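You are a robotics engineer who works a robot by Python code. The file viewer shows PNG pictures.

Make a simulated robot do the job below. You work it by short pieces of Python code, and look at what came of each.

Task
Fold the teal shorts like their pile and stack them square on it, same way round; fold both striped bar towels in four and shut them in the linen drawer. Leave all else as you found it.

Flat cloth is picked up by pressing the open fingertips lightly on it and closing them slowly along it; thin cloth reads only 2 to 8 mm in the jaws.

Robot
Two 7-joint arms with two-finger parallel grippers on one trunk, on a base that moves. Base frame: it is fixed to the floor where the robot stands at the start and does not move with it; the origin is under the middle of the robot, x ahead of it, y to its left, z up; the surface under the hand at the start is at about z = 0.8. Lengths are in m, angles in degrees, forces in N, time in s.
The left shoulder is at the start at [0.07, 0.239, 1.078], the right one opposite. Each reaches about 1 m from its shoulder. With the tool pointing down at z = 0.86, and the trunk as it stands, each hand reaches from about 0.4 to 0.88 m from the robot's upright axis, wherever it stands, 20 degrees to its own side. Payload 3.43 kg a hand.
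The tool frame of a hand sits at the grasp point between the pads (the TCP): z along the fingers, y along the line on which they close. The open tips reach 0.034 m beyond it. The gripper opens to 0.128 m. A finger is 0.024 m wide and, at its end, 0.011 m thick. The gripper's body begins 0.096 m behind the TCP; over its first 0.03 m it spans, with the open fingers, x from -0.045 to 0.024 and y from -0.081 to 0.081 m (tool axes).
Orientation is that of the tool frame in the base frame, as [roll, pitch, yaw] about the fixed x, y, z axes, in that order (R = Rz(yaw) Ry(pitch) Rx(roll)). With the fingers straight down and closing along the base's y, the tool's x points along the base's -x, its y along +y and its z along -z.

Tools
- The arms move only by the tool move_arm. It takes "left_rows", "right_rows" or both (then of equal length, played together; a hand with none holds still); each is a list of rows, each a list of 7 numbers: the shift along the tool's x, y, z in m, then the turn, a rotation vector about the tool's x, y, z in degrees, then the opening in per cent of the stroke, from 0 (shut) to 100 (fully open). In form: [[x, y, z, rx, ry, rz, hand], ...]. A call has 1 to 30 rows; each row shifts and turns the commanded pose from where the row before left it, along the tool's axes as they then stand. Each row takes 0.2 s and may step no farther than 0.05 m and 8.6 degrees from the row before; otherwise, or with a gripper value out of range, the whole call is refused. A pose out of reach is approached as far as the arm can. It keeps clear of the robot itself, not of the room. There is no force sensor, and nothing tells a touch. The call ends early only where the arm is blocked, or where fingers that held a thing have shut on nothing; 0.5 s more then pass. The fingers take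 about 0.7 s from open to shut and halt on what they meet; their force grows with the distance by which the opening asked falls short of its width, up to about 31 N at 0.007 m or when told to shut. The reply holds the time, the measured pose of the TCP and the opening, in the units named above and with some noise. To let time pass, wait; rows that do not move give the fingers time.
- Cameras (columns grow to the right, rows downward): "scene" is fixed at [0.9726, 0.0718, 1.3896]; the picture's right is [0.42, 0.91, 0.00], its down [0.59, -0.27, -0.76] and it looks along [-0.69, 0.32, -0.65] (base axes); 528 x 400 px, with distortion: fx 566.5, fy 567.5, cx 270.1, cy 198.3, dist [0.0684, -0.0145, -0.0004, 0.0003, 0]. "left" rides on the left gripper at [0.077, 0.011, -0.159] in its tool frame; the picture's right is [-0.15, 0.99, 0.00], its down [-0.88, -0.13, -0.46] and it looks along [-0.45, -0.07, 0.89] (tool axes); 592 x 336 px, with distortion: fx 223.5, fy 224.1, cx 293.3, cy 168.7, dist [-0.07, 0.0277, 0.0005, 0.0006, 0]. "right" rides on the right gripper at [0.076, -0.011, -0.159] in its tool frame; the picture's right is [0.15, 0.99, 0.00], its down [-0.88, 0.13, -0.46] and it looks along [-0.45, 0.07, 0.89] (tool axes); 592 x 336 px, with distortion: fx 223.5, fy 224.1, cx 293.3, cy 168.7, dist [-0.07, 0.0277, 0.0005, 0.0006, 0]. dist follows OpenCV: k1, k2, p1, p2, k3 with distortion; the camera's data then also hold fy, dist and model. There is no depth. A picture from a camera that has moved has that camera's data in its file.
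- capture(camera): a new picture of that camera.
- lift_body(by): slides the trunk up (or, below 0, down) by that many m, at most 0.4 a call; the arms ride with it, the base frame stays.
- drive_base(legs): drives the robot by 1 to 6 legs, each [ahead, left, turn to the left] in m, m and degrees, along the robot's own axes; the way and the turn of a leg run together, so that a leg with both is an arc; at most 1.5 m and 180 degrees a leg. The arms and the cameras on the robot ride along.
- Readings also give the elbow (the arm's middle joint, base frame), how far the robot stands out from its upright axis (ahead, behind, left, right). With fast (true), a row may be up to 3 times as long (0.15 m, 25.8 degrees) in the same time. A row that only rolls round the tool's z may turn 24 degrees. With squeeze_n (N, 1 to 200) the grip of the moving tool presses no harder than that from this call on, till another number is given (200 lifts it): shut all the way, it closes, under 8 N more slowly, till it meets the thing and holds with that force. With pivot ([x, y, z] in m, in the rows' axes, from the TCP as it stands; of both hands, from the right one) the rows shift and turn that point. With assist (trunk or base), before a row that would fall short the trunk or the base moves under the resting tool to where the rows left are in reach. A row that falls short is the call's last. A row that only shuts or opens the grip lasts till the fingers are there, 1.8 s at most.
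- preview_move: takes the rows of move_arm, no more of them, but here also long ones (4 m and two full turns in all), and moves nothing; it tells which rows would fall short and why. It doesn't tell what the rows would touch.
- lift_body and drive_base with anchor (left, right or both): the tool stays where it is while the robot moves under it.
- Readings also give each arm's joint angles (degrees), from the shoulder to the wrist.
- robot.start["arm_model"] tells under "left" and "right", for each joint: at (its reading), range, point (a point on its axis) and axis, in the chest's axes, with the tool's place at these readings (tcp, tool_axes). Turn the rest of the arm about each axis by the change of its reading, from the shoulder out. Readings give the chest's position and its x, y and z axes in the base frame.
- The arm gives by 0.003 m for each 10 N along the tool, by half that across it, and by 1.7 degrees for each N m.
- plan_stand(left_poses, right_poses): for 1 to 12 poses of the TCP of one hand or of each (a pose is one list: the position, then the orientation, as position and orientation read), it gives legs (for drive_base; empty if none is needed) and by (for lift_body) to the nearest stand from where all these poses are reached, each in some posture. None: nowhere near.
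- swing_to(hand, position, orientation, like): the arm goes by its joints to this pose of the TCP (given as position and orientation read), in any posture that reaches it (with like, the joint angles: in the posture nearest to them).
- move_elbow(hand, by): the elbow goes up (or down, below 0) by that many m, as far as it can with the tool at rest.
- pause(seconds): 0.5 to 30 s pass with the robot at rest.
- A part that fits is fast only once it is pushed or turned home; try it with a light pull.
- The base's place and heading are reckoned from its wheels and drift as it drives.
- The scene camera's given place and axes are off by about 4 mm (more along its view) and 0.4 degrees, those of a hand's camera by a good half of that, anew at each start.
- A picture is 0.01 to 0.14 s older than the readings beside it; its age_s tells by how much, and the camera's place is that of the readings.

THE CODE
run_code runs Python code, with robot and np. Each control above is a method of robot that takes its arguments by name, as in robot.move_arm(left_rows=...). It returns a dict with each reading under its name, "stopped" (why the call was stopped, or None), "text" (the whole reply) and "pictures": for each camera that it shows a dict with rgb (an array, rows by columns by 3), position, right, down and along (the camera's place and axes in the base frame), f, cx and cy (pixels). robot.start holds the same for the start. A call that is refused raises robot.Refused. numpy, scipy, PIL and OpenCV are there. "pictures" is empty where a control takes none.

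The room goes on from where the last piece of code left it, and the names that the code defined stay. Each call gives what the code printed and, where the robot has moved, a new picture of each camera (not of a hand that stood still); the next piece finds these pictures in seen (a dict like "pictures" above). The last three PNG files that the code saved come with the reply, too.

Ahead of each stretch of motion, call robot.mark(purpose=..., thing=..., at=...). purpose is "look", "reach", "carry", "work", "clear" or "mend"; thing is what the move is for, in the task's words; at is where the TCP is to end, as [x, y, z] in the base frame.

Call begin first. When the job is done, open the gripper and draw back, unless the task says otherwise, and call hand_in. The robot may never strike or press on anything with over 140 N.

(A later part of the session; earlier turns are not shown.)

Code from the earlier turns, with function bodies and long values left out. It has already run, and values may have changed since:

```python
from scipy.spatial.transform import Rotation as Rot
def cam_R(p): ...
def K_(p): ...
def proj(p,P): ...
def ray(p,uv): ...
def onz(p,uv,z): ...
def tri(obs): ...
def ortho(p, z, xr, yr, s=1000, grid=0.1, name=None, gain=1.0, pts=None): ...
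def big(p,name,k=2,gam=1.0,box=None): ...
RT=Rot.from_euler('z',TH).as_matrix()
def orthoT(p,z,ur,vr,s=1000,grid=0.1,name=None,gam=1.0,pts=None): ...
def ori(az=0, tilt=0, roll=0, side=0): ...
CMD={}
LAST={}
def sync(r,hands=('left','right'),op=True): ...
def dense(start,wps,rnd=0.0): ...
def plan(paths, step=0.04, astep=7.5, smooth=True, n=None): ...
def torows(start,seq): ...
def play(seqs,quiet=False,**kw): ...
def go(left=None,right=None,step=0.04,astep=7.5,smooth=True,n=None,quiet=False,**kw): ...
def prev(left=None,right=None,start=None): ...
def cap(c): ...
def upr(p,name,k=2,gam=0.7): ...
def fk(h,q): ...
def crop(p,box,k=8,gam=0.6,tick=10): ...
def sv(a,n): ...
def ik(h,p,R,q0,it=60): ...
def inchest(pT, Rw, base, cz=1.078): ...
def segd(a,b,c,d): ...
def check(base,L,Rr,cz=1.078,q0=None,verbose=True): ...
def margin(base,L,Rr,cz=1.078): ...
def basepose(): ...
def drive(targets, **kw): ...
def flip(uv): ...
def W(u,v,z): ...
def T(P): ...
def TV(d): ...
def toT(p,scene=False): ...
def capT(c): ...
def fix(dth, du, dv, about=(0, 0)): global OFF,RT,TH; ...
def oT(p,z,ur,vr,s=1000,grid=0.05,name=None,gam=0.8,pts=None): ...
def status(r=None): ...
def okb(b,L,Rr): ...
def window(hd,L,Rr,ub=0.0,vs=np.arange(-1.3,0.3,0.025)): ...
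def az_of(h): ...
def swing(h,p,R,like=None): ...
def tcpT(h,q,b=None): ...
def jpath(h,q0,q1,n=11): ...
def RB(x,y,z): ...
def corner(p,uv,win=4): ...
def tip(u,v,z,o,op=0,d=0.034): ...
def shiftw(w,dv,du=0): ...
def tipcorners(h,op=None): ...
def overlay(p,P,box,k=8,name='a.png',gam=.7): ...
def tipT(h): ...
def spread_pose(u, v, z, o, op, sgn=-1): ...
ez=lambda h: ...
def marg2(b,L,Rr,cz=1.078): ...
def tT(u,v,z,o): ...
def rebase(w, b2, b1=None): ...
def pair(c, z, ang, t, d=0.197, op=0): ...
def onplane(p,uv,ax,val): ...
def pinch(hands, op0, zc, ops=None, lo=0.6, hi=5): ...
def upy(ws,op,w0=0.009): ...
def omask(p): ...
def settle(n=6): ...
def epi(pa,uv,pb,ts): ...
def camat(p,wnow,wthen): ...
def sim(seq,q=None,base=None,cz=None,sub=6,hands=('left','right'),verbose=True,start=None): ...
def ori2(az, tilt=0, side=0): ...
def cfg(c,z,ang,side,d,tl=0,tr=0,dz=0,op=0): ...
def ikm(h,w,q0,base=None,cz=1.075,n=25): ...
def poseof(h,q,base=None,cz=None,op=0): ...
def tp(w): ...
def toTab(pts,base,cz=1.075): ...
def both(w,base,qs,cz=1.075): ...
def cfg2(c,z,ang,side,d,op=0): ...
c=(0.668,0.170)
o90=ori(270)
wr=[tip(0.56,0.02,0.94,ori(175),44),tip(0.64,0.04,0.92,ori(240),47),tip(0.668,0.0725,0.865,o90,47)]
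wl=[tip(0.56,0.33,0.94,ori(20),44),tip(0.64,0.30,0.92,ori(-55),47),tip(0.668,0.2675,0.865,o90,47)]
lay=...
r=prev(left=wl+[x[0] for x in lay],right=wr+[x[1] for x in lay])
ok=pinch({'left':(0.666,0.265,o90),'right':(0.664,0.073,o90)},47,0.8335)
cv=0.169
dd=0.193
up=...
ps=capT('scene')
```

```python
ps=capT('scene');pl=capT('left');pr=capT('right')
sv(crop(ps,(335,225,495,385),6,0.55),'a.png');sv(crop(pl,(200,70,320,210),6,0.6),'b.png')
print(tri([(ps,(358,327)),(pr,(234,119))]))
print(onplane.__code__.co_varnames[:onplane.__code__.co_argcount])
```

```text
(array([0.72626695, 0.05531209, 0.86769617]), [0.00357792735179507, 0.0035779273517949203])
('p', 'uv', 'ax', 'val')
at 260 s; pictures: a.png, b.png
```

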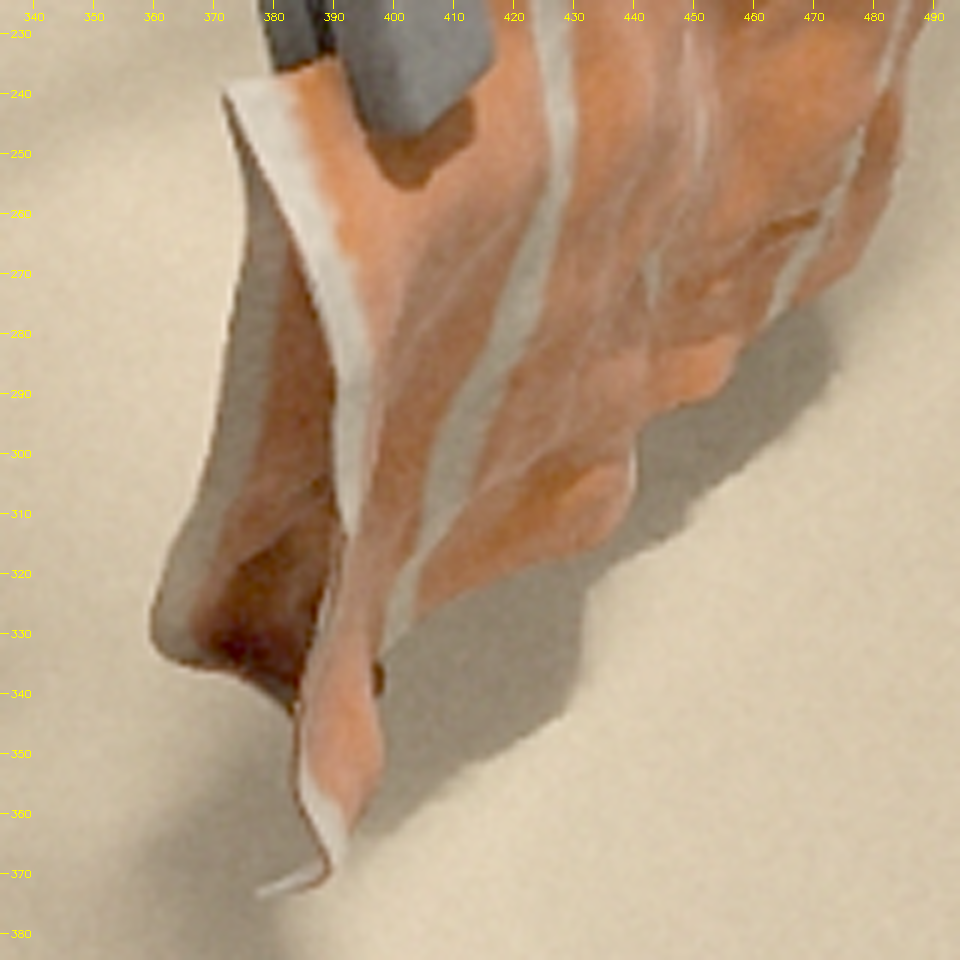

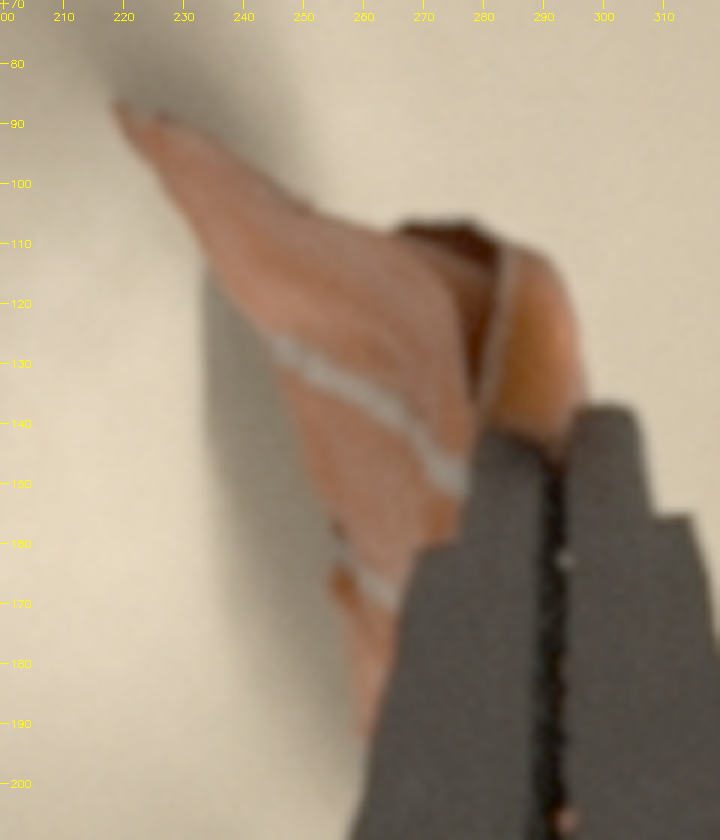

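```python
ly=[cfg2((0.757,cv),0.982,90,-27,dd),cfg2((0.718,cv),0.955,90,-32,dd),cfg2((0.585,cv),0.84,90,-52,dd),cfg2((0.552,cv),0.819,90,-55,dd)]
rel=[upy(ly[-1],op,0.0023) for op in(10,19,26)]
sh=lambda ws,d:tuple((w[0]+RT@np.array(d),w[1],w[2]) for w in ws)
o1=sh(rel[-1],(-0.03,0,0.003));o2=cfg2((0.50,cv),0.90,90,-35,dd+0.03,op=35)
r=prev(left=[x[0] for x in ly+rel+[o1,o2]],right=[x[1] for x in ly+rel+[o1,o2]])
print(TV(ly[-1][0][1].apply([0,1,0])))
if 'every row' in r['text']:
    robot.mark(purpose='work',thing='orange bar towel, first fold',at=ly[-1][0][0].tolist())
    go(left=[x[0] for x in ly],right=[x[1] for x in ly],step=0.022)
    ps=capT('scene');big(ps,'a.png',2);oT(ps,0.805,(0.42,0.92),(-0.02,0.42),1600,name='b.png')
```

```text
every row is in reach
[5.73576436e-01 1.72340391e-16 8.19152044e-01]
left T [0.5239 0.2647 0.8379] err mm [-0.3 -0.8 -0.6] deg 0.4 open 0.0023 J [90, 31, -108, 130, 23, -87, 14] elb [0.33 0.59 1.06]
right T [0.5242 0.0713 0.8382] err mm [ 0.  -1.2 -0.3] deg 0.4 open 0.0023 J [85, 28, -104, 131, -155, 101, 20] elb [ 0.41 -0.25  1.04]
t 263.5 stopped None base [-0.085  0.115  5.3  ] chest z 1.0769
at 264 s; pictures: scene, right, left, a.png, b.png
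```

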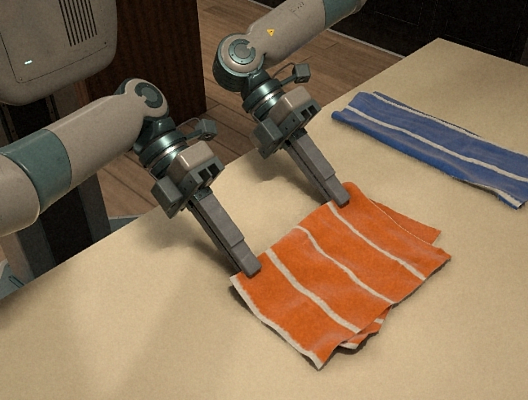

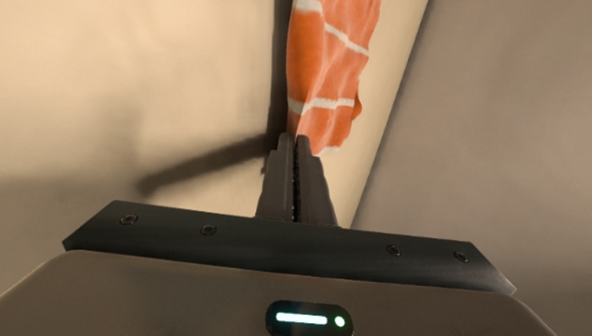

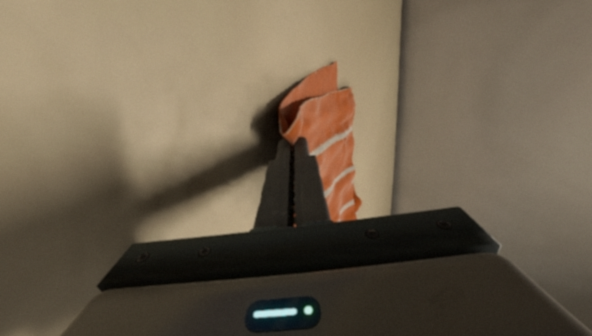

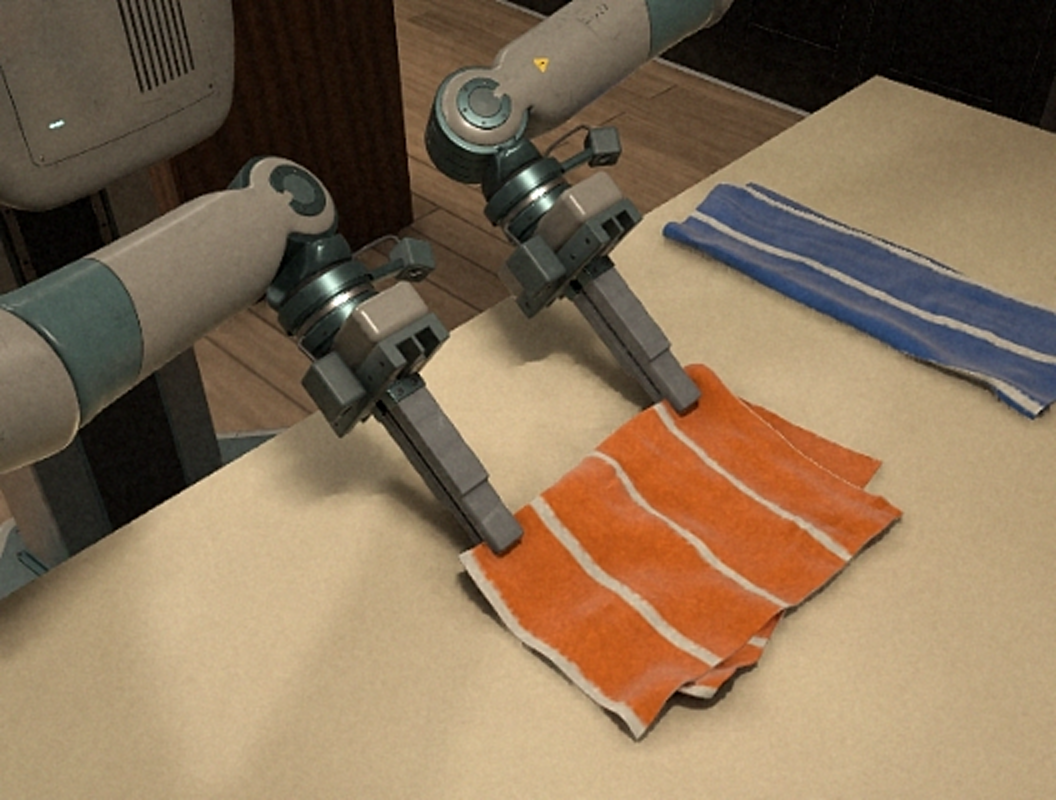

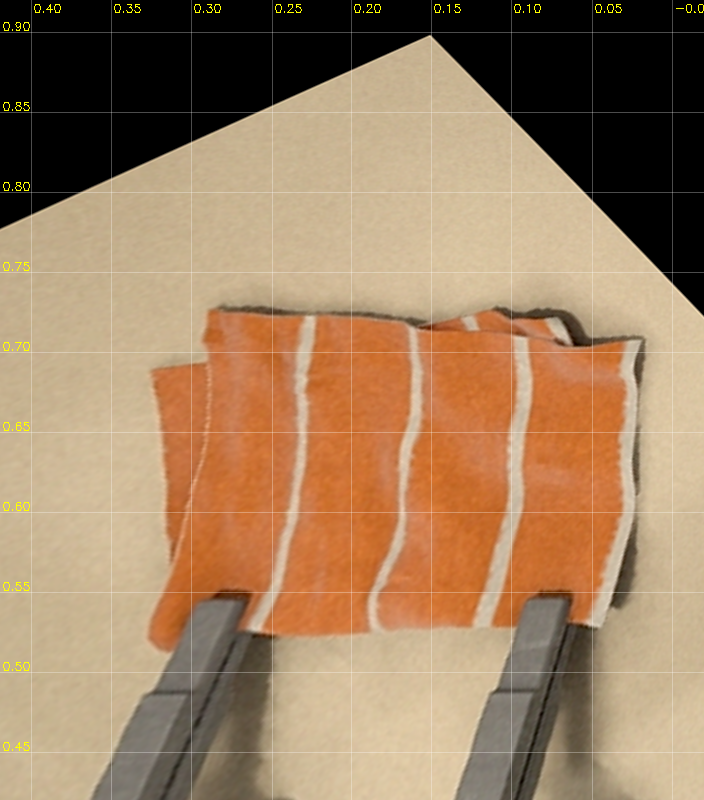

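```python
pl=capT('left');pr=capT('right')
qL_=camat(pl,CMD['left'],(W(0.666,0.2631,0.8361),o90,0));qR_=camat(pr,CMD['right'],(W(0.6642,0.0716,0.8357),o90,0))
qL0=camat(pl,CMD['left'],(W(0.6682,0.2665,0.8984),o90,0));qR0=camat(pr,CMD['right'],(W(0.6681,0.0716,0.8988),o90,0))
print('left before',onz(qL0,[(135,125),(457,85),(158,171),(445,138)],0.803).round(3).tolist())
print('left after ',onz(qL_,[(119,114),(483,91),(143,178),(465,158)],0.803).round(3).tolist())
print('right before',onz(qR0,[(167,131),(421,176),(127,75),(446,122)],0.803).round(3).tolist())
print('right after ',onz(qR_,[(144,148),(429,206),(93,63),(466,146)],0.803).round(3).tolist())
sv(crop(ps,(220,170,470,385),4,0.8),'a.png')
```

```text
left before [[0.479, 0.3, 0.803], [0.852, 0.291, 0.803], [0.481, 0.237, 0.803], [0.848, 0.229, 0.803]]
left after  [[0.516, 0.319, 0.803], [0.831, 0.292, 0.803], [0.509, 0.254, 0.803], [0.827, 0.23, 0.803]]
right before [[0.517, 0.044, 0.803], [0.846, 0.032, 0.803], [0.478, 0.103, 0.803], [0.846, 0.106, 0.803]]
right after  [[0.524, 0.049, 0.803], [0.82, 0.027, 0.803], [0.493, 0.12, 0.803], [0.826, 0.098, 0.803]]
at 264 s; pictures: a.png
```

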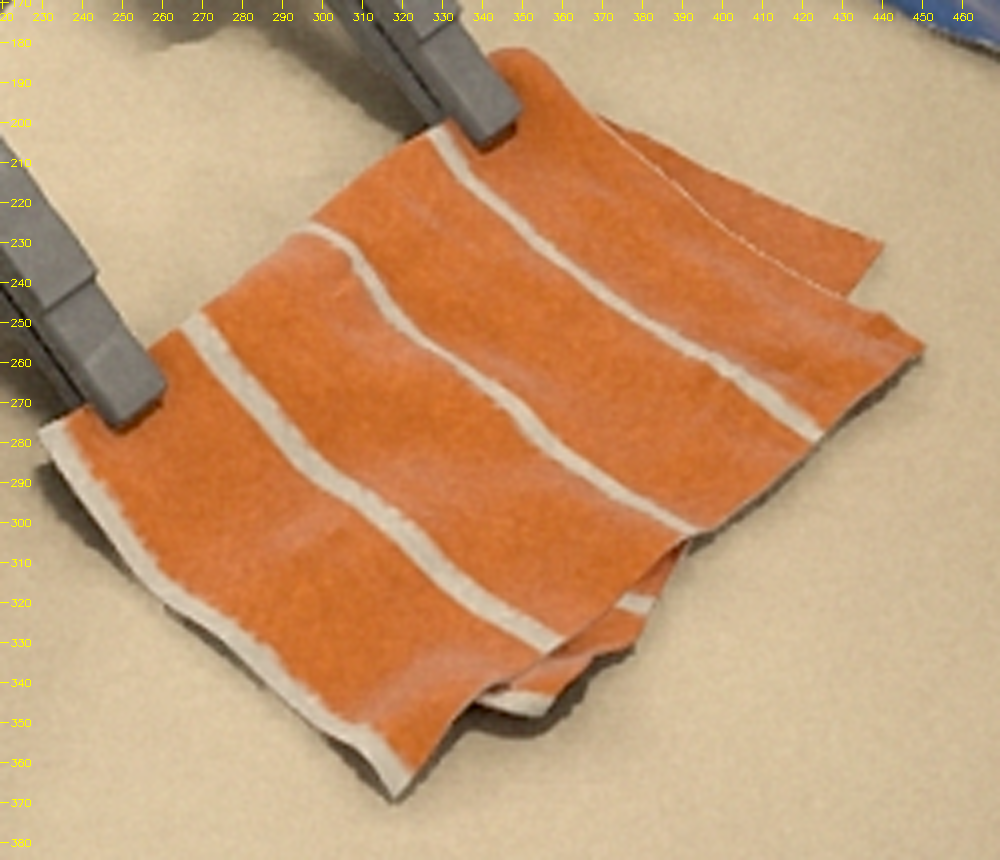

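```python
def two(F1,F2):
    # pose with the +y fingertip's centre at F1 and the -y one's at F2 (table frame)
    F1=np.array(F1,float);F2=np.array(F2,float);y=F1-F2;s=np.linalg.norm(y);y/=s
    z=np.array([0,0,-1.]);z-=y*(z@y);z/=np.linalg.norm(z);x=np.cross(y,z)
    R=Rot.from_matrix(RT@np.stack([x,y,z],1))
    return tip(*((F1+F2)/2),R,float(np.clip((s-0.011)/0.00128,0,100)))
hov=two((0.686,0.329,0.85),(0.60,0.28,0.853))
mid=tip(0.54,0.28,0.87,ori2(278,0,32),45)
pe=two((0.686,0.329,0.798),(0.556,0.292,0.801))
r=prev(left=[x[0] for x in rel+[o1]]+[mid,hov,pe]);print(hov[2],pe[2])
if 'every row' in r['text']:
    robot.mark(purpose='mend',thing='orange bar towel, skewed first fold',at=hov[0].tolist())
    s={'left':[x[0] for x in rel]};keep=CMD['left'];CMD['left']=list(s['left'][-1])
    s['left']+=plan({'left':[o1[0],mid,hov]},step=0.03)['left'];CMD['left']=keep
    play(s)
    ps=capT('scene');pl=capT('left')
    oT(ps,0.804,(0.48,0.78),(0.0,0.38),2400,name='a.png');oT(pl,0.804,(0.48,0.78),(0.0,0.38),2400,name='b.png')
```

```text
every row is in reach
68.76972601985712 97.02824514956627
left T [0.6435 0.3042 0.8847] err mm [-0.4 -0.8 -0.8] deg 0.4 open 0.0881 J [95, 18, -92, 64, 96, -92, -20] elb [0.37 0.5  1.11]
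right T [0.5237 0.071  0.8383] err mm [-0.5 -1.5 -0.2] deg 0.1 open 0.0023 J [85, 28, -104, 132, -156, 101, 20] elb [ 0.41 -0.25  1.04]
t 266.9 stopped None base [-0.085  0.115  5.3  ] chest z 1.0772
at 267 s; pictures: scene, left, a.png, b.png
```

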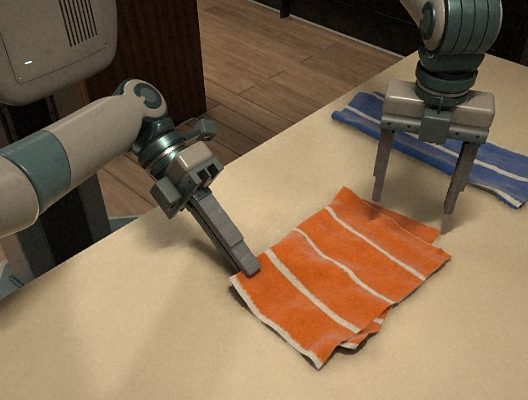

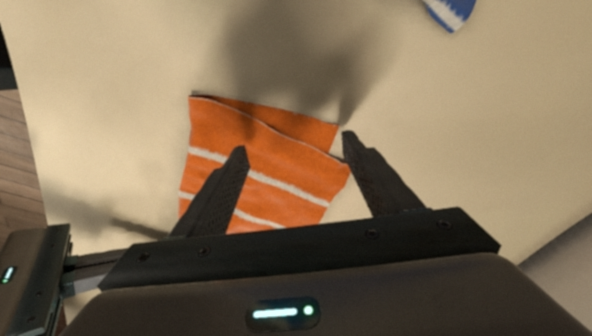

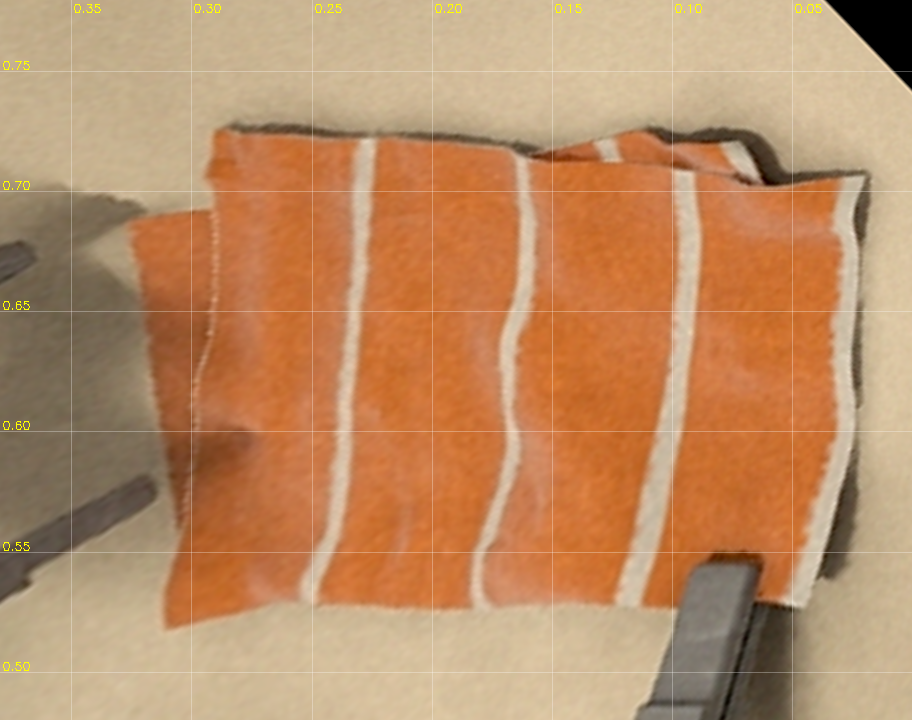

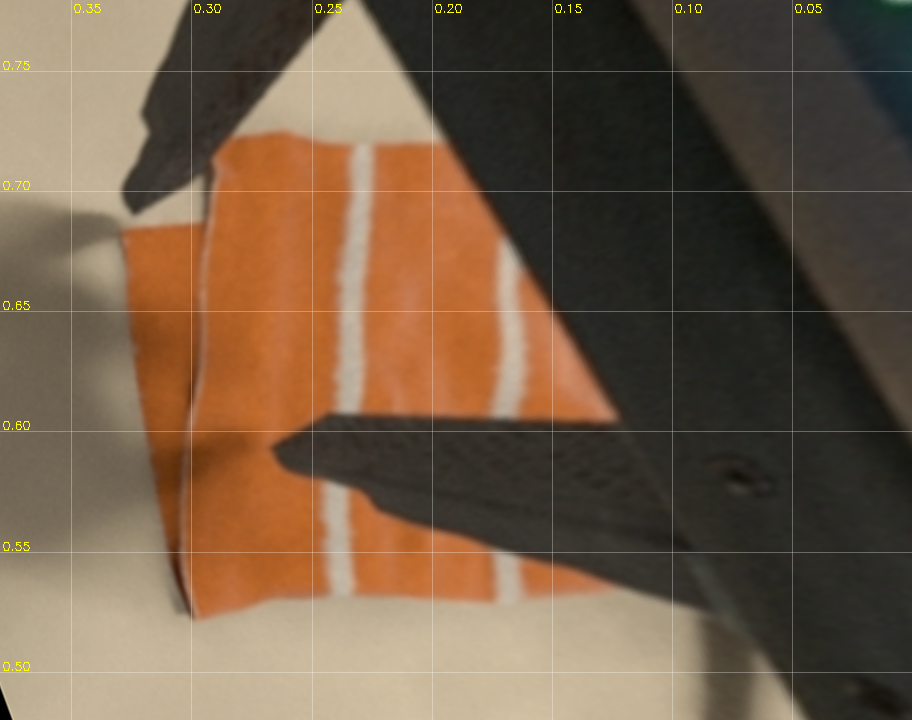

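```python
F1=np.array([0.683,0.329,0.798]);F2=np.array([0.597,0.278,0.8008]);F3=np.array([0.555,0.286,0.8008])
upz=lambda dz:np.array([0,0,dz])
robot.mark(purpose='mend',thing='orange bar towel, slide the top layer square',at=two(F1,F3)[0].tolist())
play({'left':[two(F1+upz(d),F2+upz(d)) for d in(0.032,0.015,0.006,0,0)]})
e=ez('left');print('give',e)
if 2<e<5.5:
    play({'left':[two(F1,F2+(F3-F2)*t) for t in np.linspace(0,1,9)[1:]]})
ps=capT('scene');pl=capT('left')
oT(ps,0.804,(0.48,0.78),(0.0,0.38),2400,name='a.png');oT(pl,0.804,(0.48,0.78),(0.0,0.38),2400,name='b.png')
```

```text
left T [0.6404 0.3027 0.8366] err mm [-0.4 -1.3  3.2] deg 0.2 open 0.0881 J [92, 19, -94, 66, 94, -88, -18] elb [0.37 0.51 1.09]
right T [0.5234 0.0708 0.8387] err mm [-0.8 -1.7  0.2] deg 0.1 open 0.0023 J [85, 28, -104, 132, -156, 101, 20] elb [ 0.41 -0.25  1.04]
t 268.1 stopped None base [-0.085  0.115  5.3  ] chest z 1.0767
give 3.2133241631527865
left T [0.6209 0.3058 0.836 ] err mm [ 1.3 -1.9  2.6] deg 0.7 open 0.124 J [92, 22, -94, 73, 93, -88, -25] elb [0.36 0.53 1.09]
right T [0.5237 0.0709 0.8382] err mm [-0.4 -1.6 -0.3] deg 0.1 open 0.0023 J [85, 28, -104, 132, -155, 101, 20] elb [ 0.41 -0.25  1.04]
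t 270.2 stopped None base [-0.085  0.115  5.3  ] chest z 1.0765
at 270 s; pictures: scene, left, a.png, b.png
```

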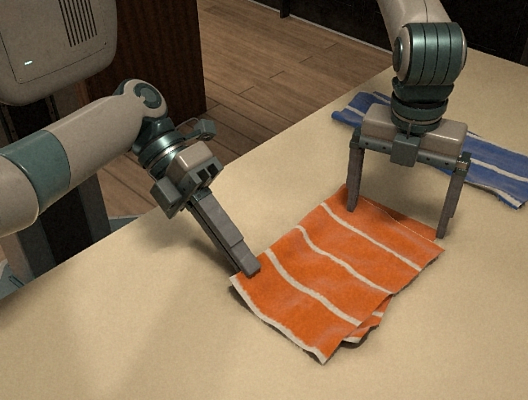

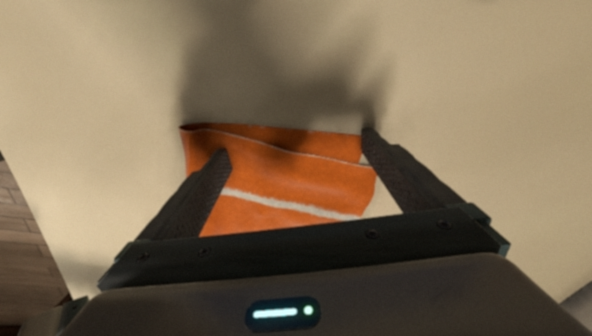

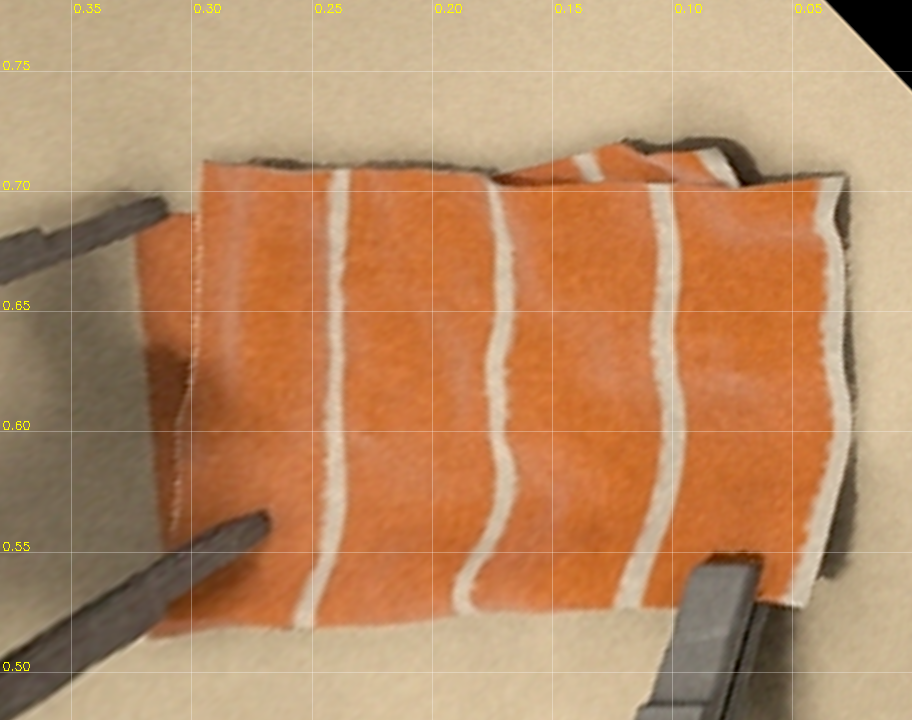

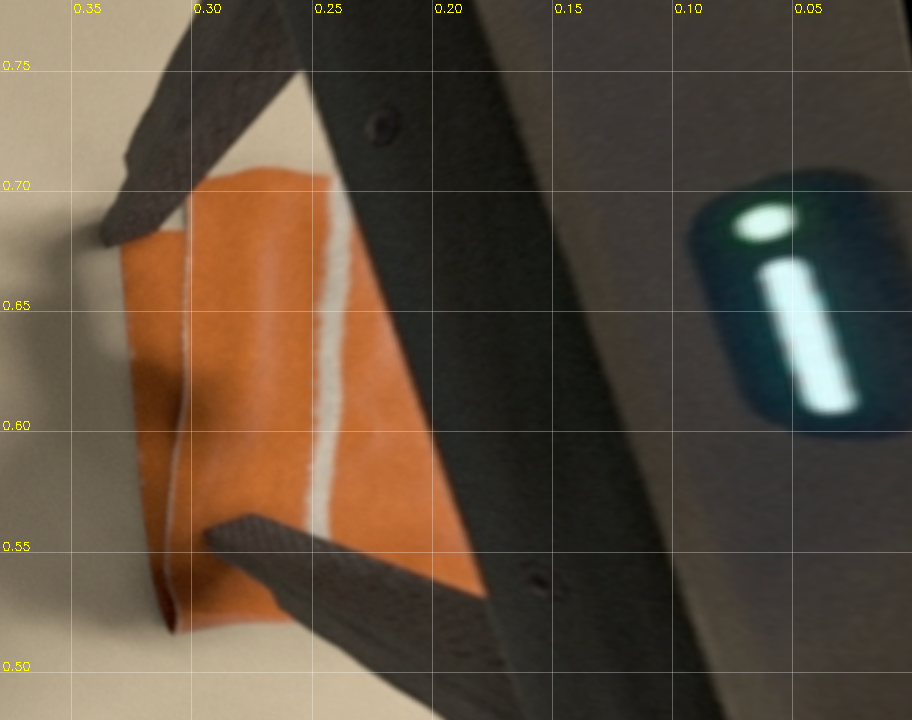

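```python
Rm=Rot.from_euler('xyz',LAST['left_orientation'],degrees=True)
print('rot err in tool axes',np.degrees((CMD['left'][1].inv()*Rm).as_rotvec()).round(2))
print(tipcorners('left').round(4))
sv(crop(ps,(300,160,470,300),6,0.8),'a.png');sv(crop(pl,(165,100,400,240),5,0.7),'b.png');sv(crop(ps,(290,280,410,380),8,0.7),'c.png')
```

```text
rot err in tool axes [-0.69 -0.   -0.23]
[[0.5658 0.2744 0.8025]
 [0.5581 0.2971 0.8025]
 [0.5554 0.2708 0.8026]
 [0.5477 0.2935 0.8026]
 [0.6832 0.3143 0.8015]
 [0.6755 0.337  0.8015]
 [0.6936 0.3179 0.8014]
 [0.6859 0.3406 0.8014]]
at 270 s; pictures: a.png, b.png, c.png
```

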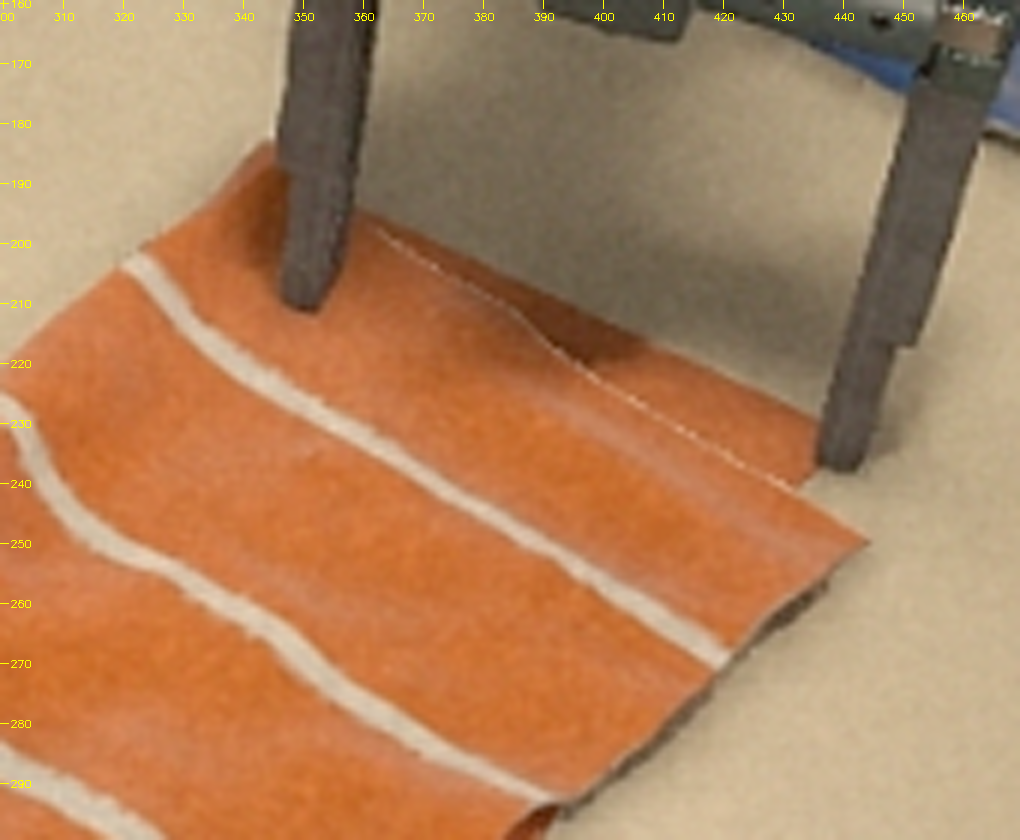

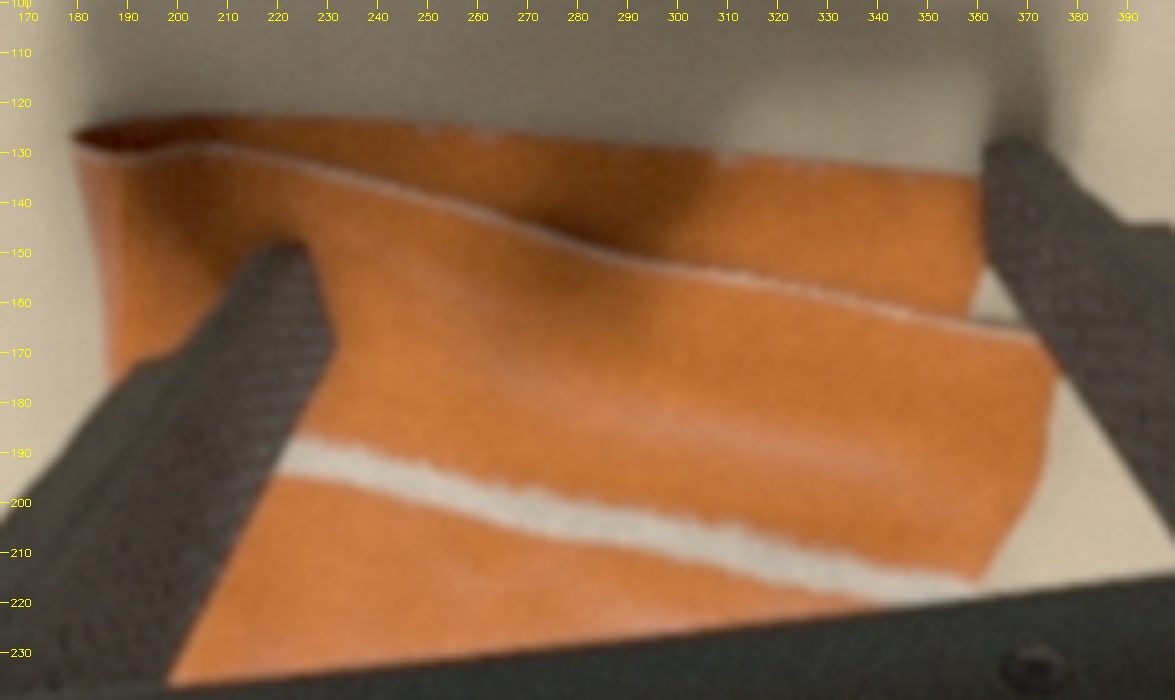

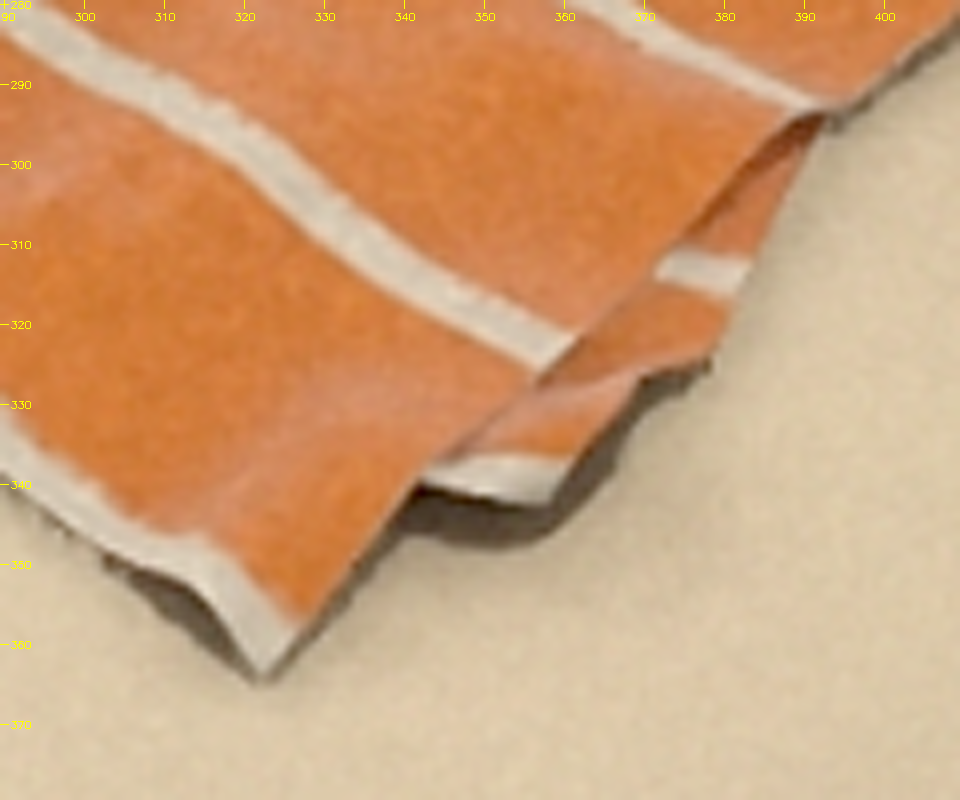

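```python
F2b=np.array([0.603,0.284,0.7992]);F3b=np.array([0.567,0.294,0.7992]);F1=np.array([0.683,0.329,0.798])
robot.mark(purpose='mend',thing='orange bar towel, slide the top layer square',at=two(F1,F3b)[0].tolist())
play({'left':[two(F1+upz(0.006),F3+upz(0.010)),two(F1+upz(0.010),(F3+F2b)/2+upz(0.018)),two(F1+upz(0.010),F2b+upz(0.018)),two(F1+upz(0.005),F2b+upz(0.008)),two(F1,F2b),two(F1,F2b)]})
e=ez('left');print('give',e)
if 2<e<6:
    play({'left':[two(F1,F2b+(F3b-F2b)*t) for t in np.linspace(0,1,8)[1:]]})
Rm=Rot.from_euler('xyz',LAST['left_orientation'],degrees=True);print(np.degrees((CMD['left'][1].inv()*Rm).as_rotvec()).round(2))
ps=capT('scene');pl=capT('left')
oT(ps,0.804,(0.48,0.78),(0.0,0.38),2400,name='a.png');oT(pl,0.804,(0.48,0.78),(0.0,0.38),2400,name='b.png')
```

```text
left T [0.6433 0.3054 0.8358] err mm [-0.  -1.4  3.2] deg 0.2 open 0.0811 J [93, 19, -95, 66, 95, -87, -19] elb [0.37 0.51 1.09]
right T [0.5236 0.0708 0.8385] err mm [-0.6 -1.7 -0. ] deg 0.1 open 0.0023 J [86, 28, -104, 132, -155, 101, 20] elb [ 0.41 -0.25  1.04]
t 271.8 stopped None base [-0.085  0.115  5.3  ] chest z 1.0738
give 3.202905265561773
left T [0.6264 0.3101 0.8358] err mm [ 1.  -1.5  3.2] deg 0.5 open 0.1104 J [92, 21, -95, 72, 94, -87, -28] elb [0.36 0.52 1.09]
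right T [0.5237 0.0708 0.8383] err mm [-0.4 -1.7 -0.2] deg 0.2 open 0.0023 J [86, 28, -104, 132, -155, 101, 20] elb [ 0.41 -0.25  1.04]
t 273.9 stopped None base [-0.085  0.115  5.3  ] chest z 1.0738
[-0.17 -0.2  -0.41]
at 274 s; pictures: scene, left, a.png, b.png
```

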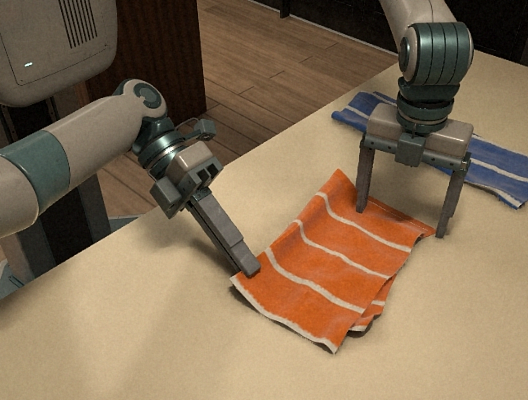

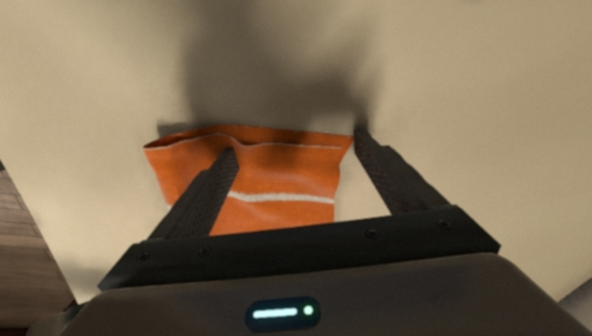

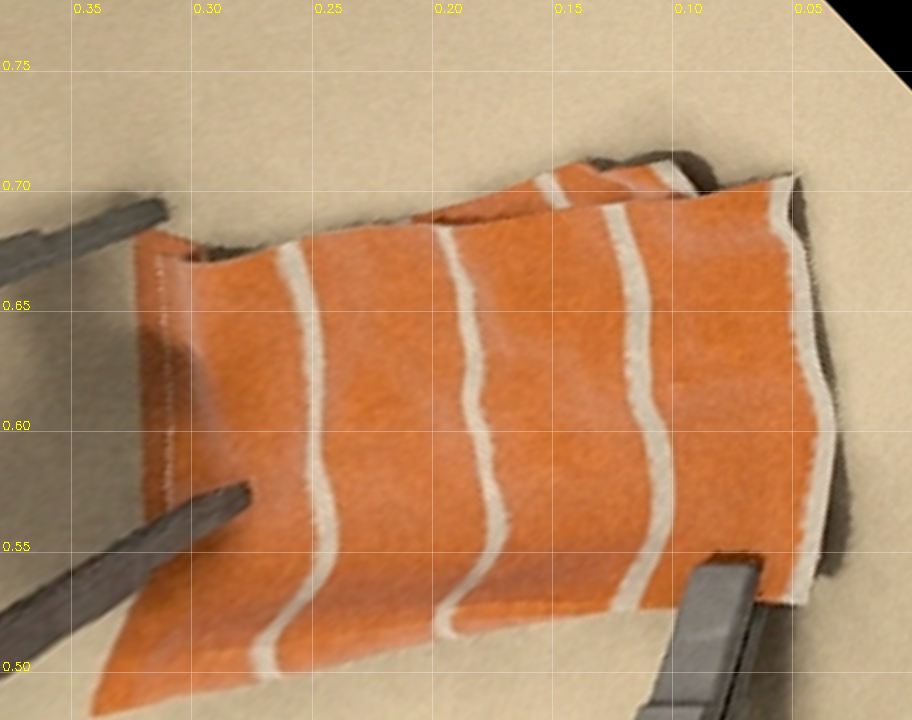

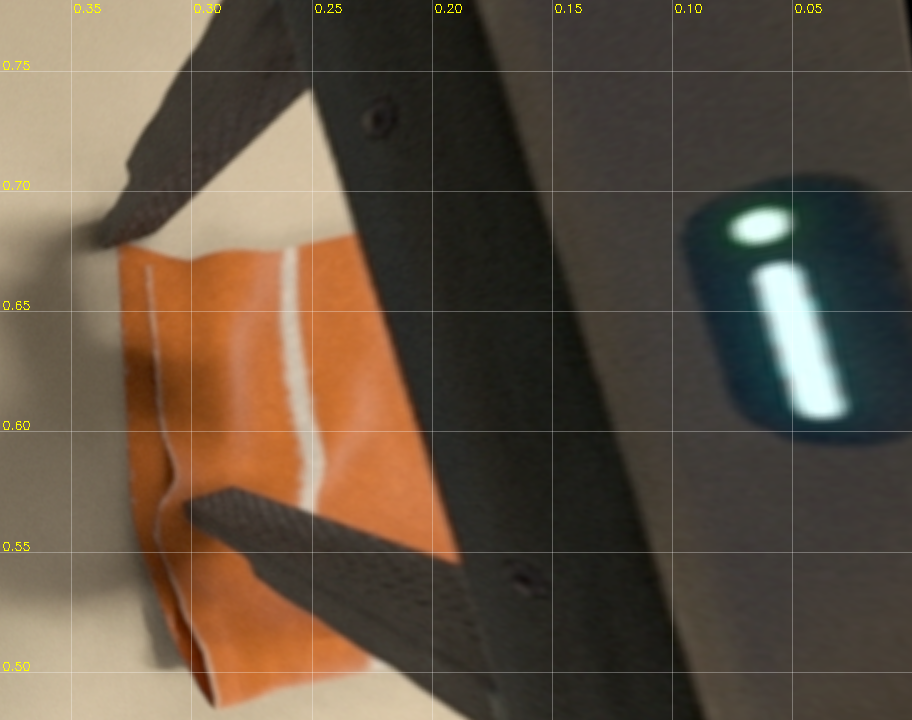

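```python
wl=[two(F1+upz(0.012),F3b+upz(0.014)),two(F1+upz(0.035),F3b+upz(0.037)+[0.004,0,0]),tip(0.62,0.32,0.865,ori(283),55),tip(0.60,0.33,0.885,ori(280),30),tip(0.585,0.335,0.895,ori(278),15),tip(0.575,0.34,0.90,ori(276),5),tip(0.57,0.34,0.90,ori(276),0)]
o2r=tip(0.50,0.04,0.90,ori2(270,0,38),30)
wr=[x[1] for x in rel]+[o1[1]]
keep=CMD['right'];CMD['right']=list(wr[-1]);wr+=plan({'right':[o2r]},n=3)['right'];CMD['right']=keep
r=prev(left=wl,right=wr)
if 'every row' in r['text']:
    robot.mark(purpose='clear',thing='orange bar towel',at=o2r[0].tolist())
    play({'left':wl,'right':wr})
    ps=capT('scene');pl=capT('left');pr=capT('right')
    oT(ps,0.804,(0.46,0.78),(0.0,0.38),2400,name='a.png');oT(pl,0.804,(0.46,0.78),(0.0,0.38),2400,name='b.png');sv(crop(ps,(220,160,470,385),4,0.8),'c.png')
```

```text
every row is in reach
left T [0.5703 0.3391 0.9332] err mm [ 0.3 -0.9 -0.8] deg 0.2 open 0.0 J [100, 30, -92, 86, 98, -94, -33] elb [0.33 0.58 1.14]
right T [0.4787 0.0392 0.9265] err mm [-0.3 -0.8 -0.3] deg 0.2 open 0.0386 J [100, 34, -94, 136, -120, 96, 16] elb [ 0.39 -0.29  1.14]
t 276.0 stopped None base [-0.085  0.115  5.3  ] chest z 1.0767
at 276 s; pictures: scene, right, left, a.png, b.png, c.png
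```

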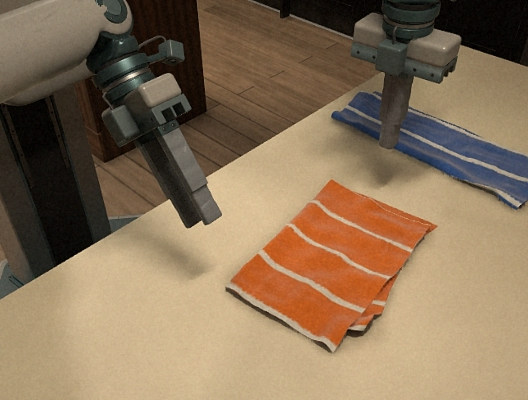

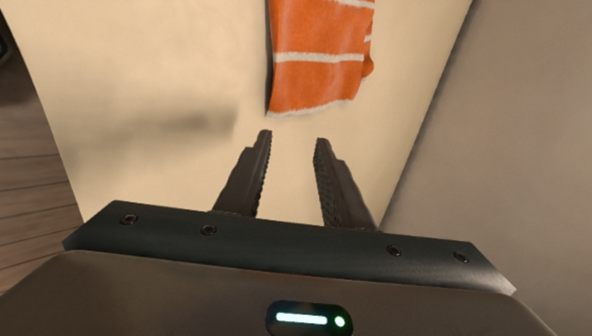

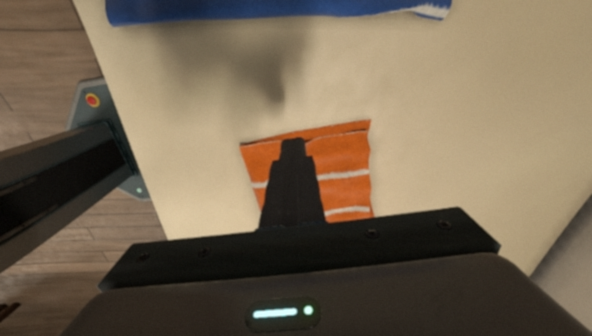

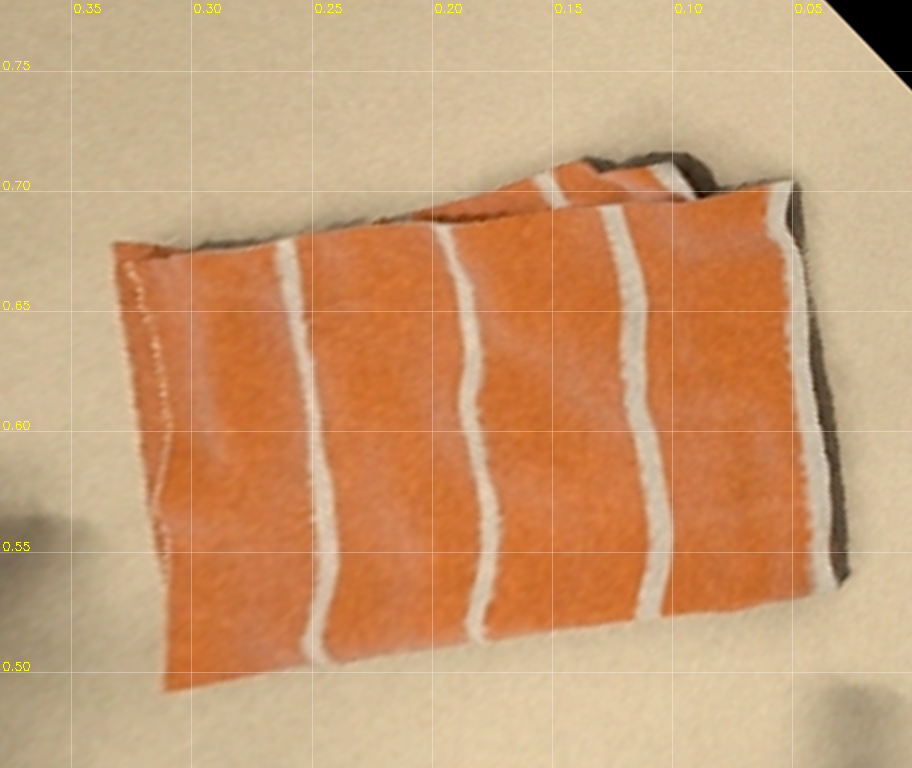

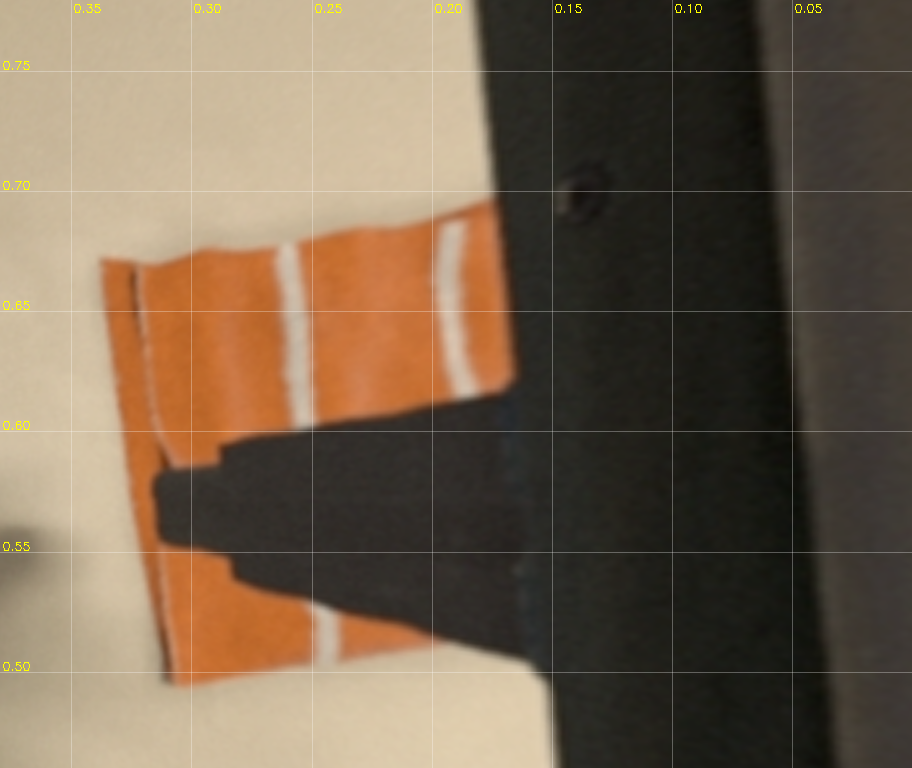

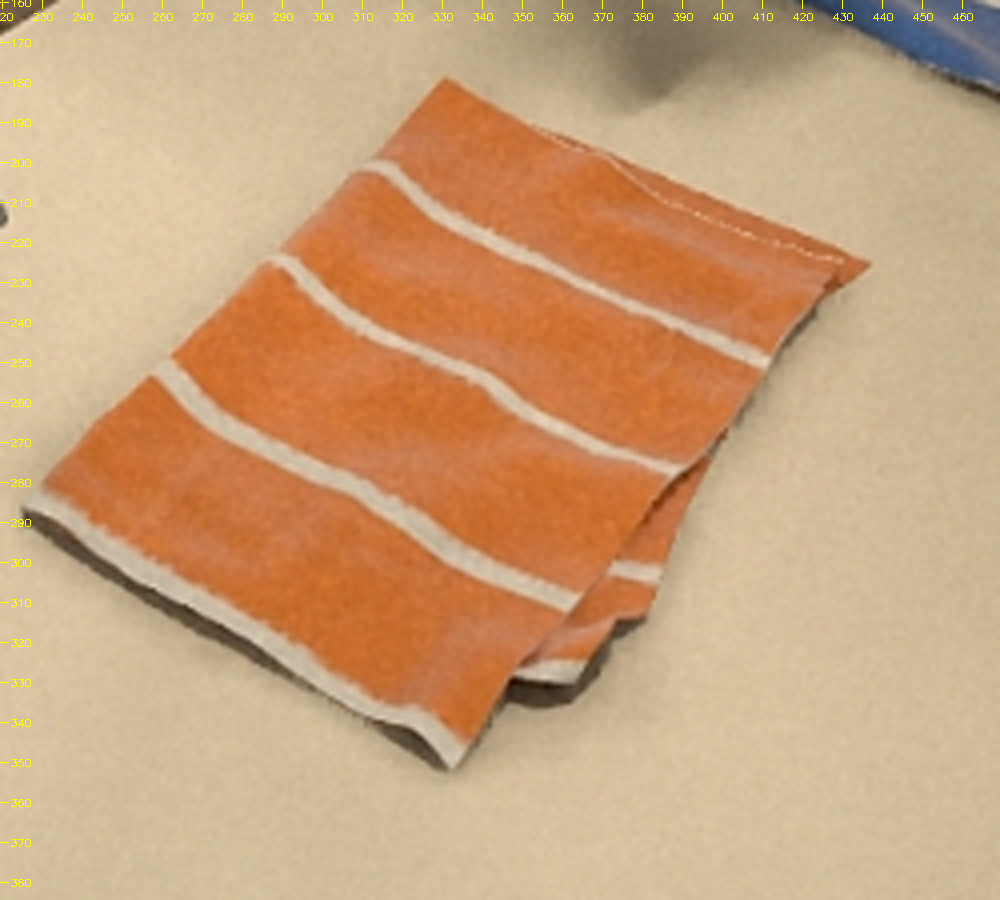

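```python
PS={'hc':tip(0.311,0.594,0.704,ori2(270,0,52)),'ho':tip(0.03,0.594,0.704,ori2(270,0,52)),'bp':tip(0.553,0.526,0.80,ori(270)),'bl':tip(0.53,0.54,1.02,ori2(275,0,10)),
    'd0':tip(0.19,0.78,0.87,ori2(360,0,15)),'d1':tip(0.19,0.60,0.69,ori2(360,0,45)),'op':tip(0.60,0.185,0.80,ori(367)),'d2':tip(0.16,0.48,0.69,ori2(270,0,38)),'d3':tip(0.19,0.44,0.69,ori2(360,0,28))}
def evalstand(base,cz):
    s='';mm=99
    for k,w in PS.items():
        best=max((ikm('left',w,q,base,cz,n=15) for q in([90,40,-90,100,70,-80,0],[60,50,-70,120,30,-60,40])),key=lambda a:a[2])
        s+=f'{k} {best[2]:.0f}/{toTab(best[3][3],base,cz)[0][2]:.2f} ';mm=min(mm,best[2])
    print(np.round(base,2),cz,'min',round(mm),s)
for base in[tuple(basepose()),(-0.1,0.0,20),(-0.05,-0.03,30),(0.0,-0.05,35),(-0.15,0.1,20)]:
    for cz in(1.075,1.18): evalstand(base,cz)
```

```text
[-0.08  0.12  5.3 ] 1.075 min -1 hc 5/1.08 ho 6/1.14 bp 31/1.10 bl 23/1.22 d0 19/1.15 d1 -1/1.04 op 30/1.09 d2 -1/1.06 d3 -1/1.14 
[-0.08  0.12  5.3 ] 1.18 min -1 hc 18/1.12 ho 18/1.13 bp 37/1.14 bl 28/1.26 d0 19/1.20 d1 7/1.06 op 33/1.12 d2 -1/1.07 d3 6/1.05 
[-0.1  0.  20. ] 1.075 min -1 hc 26/1.03 ho 17/1.10 bp 29/1.09 bl 24/1.22 d0 20/1.10 d1 11/1.05 op 20/1.07 d2 -1/1.06 d3 6/1.07 
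[-0.1  0.  20. ] 1.18 min 12 hc 37/1.07 ho 28/1.19 bp 35/1.13 bl 30/1.26 d0 32/1.17 d1 15/1.06 op 19/1.11 d2 12/1.11 d3 16/1.07 
[-0.05 -0.03 30.  ] 1.075 min 4 hc 31/1.02 ho 23/1.13 bp 29/1.09 bl 25/1.22 d0 24/1.11 d1 13/1.04 op 15/1.08 d2 4/1.05 d3 6/1.07 
[-0.05 -0.03 30.  ] 1.18 min 14 hc 41/1.07 ho 34/1.18 bp 35/1.13 bl 31/1.26 d0 33/1.17 d1 17/1.05 op 14/1.10 d2 15/1.10 d3 16/1.07 
[ 0.   -0.05 35.  ] 1.075 min 4 hc 33/1.03 ho 28/1.16 bp 30/1.09 bl 25/1.22 d0 26/1.11 d1 14/1.03 op 16/1.08 d2 7/1.05 d3 4/1.06 
[ 0.   -0.05 35.  ] 1.18 min 14 hc 43/1.07 ho 33/1.17 bp 36/1.13 bl 31/1.26 d0 35/1.17 d1 18/1.05 op 16/1.10 d2 18/1.11 d3 14/1.06 
[-0.15  0.1  20.  ] 1.075 min -1 hc 18/1.00 ho 2/1.11 bp 28/1.09 bl 25/1.22 d0 20/1.12 d1 13/1.07 op -1/1.07 d2 -1/1.07 d3 13/1.08 
[-0.15  0.1  20.  ] 1.18 min -1 hc 30/1.05 ho 15/1.14 bp 33/1.12 bl 31/1.26 d0 28/1.18 d1 14/1.08 op -1/1.12 d2 6/1.03 d3 21/1.08
at 276 s; pictures: none, as the robot has not moved
```

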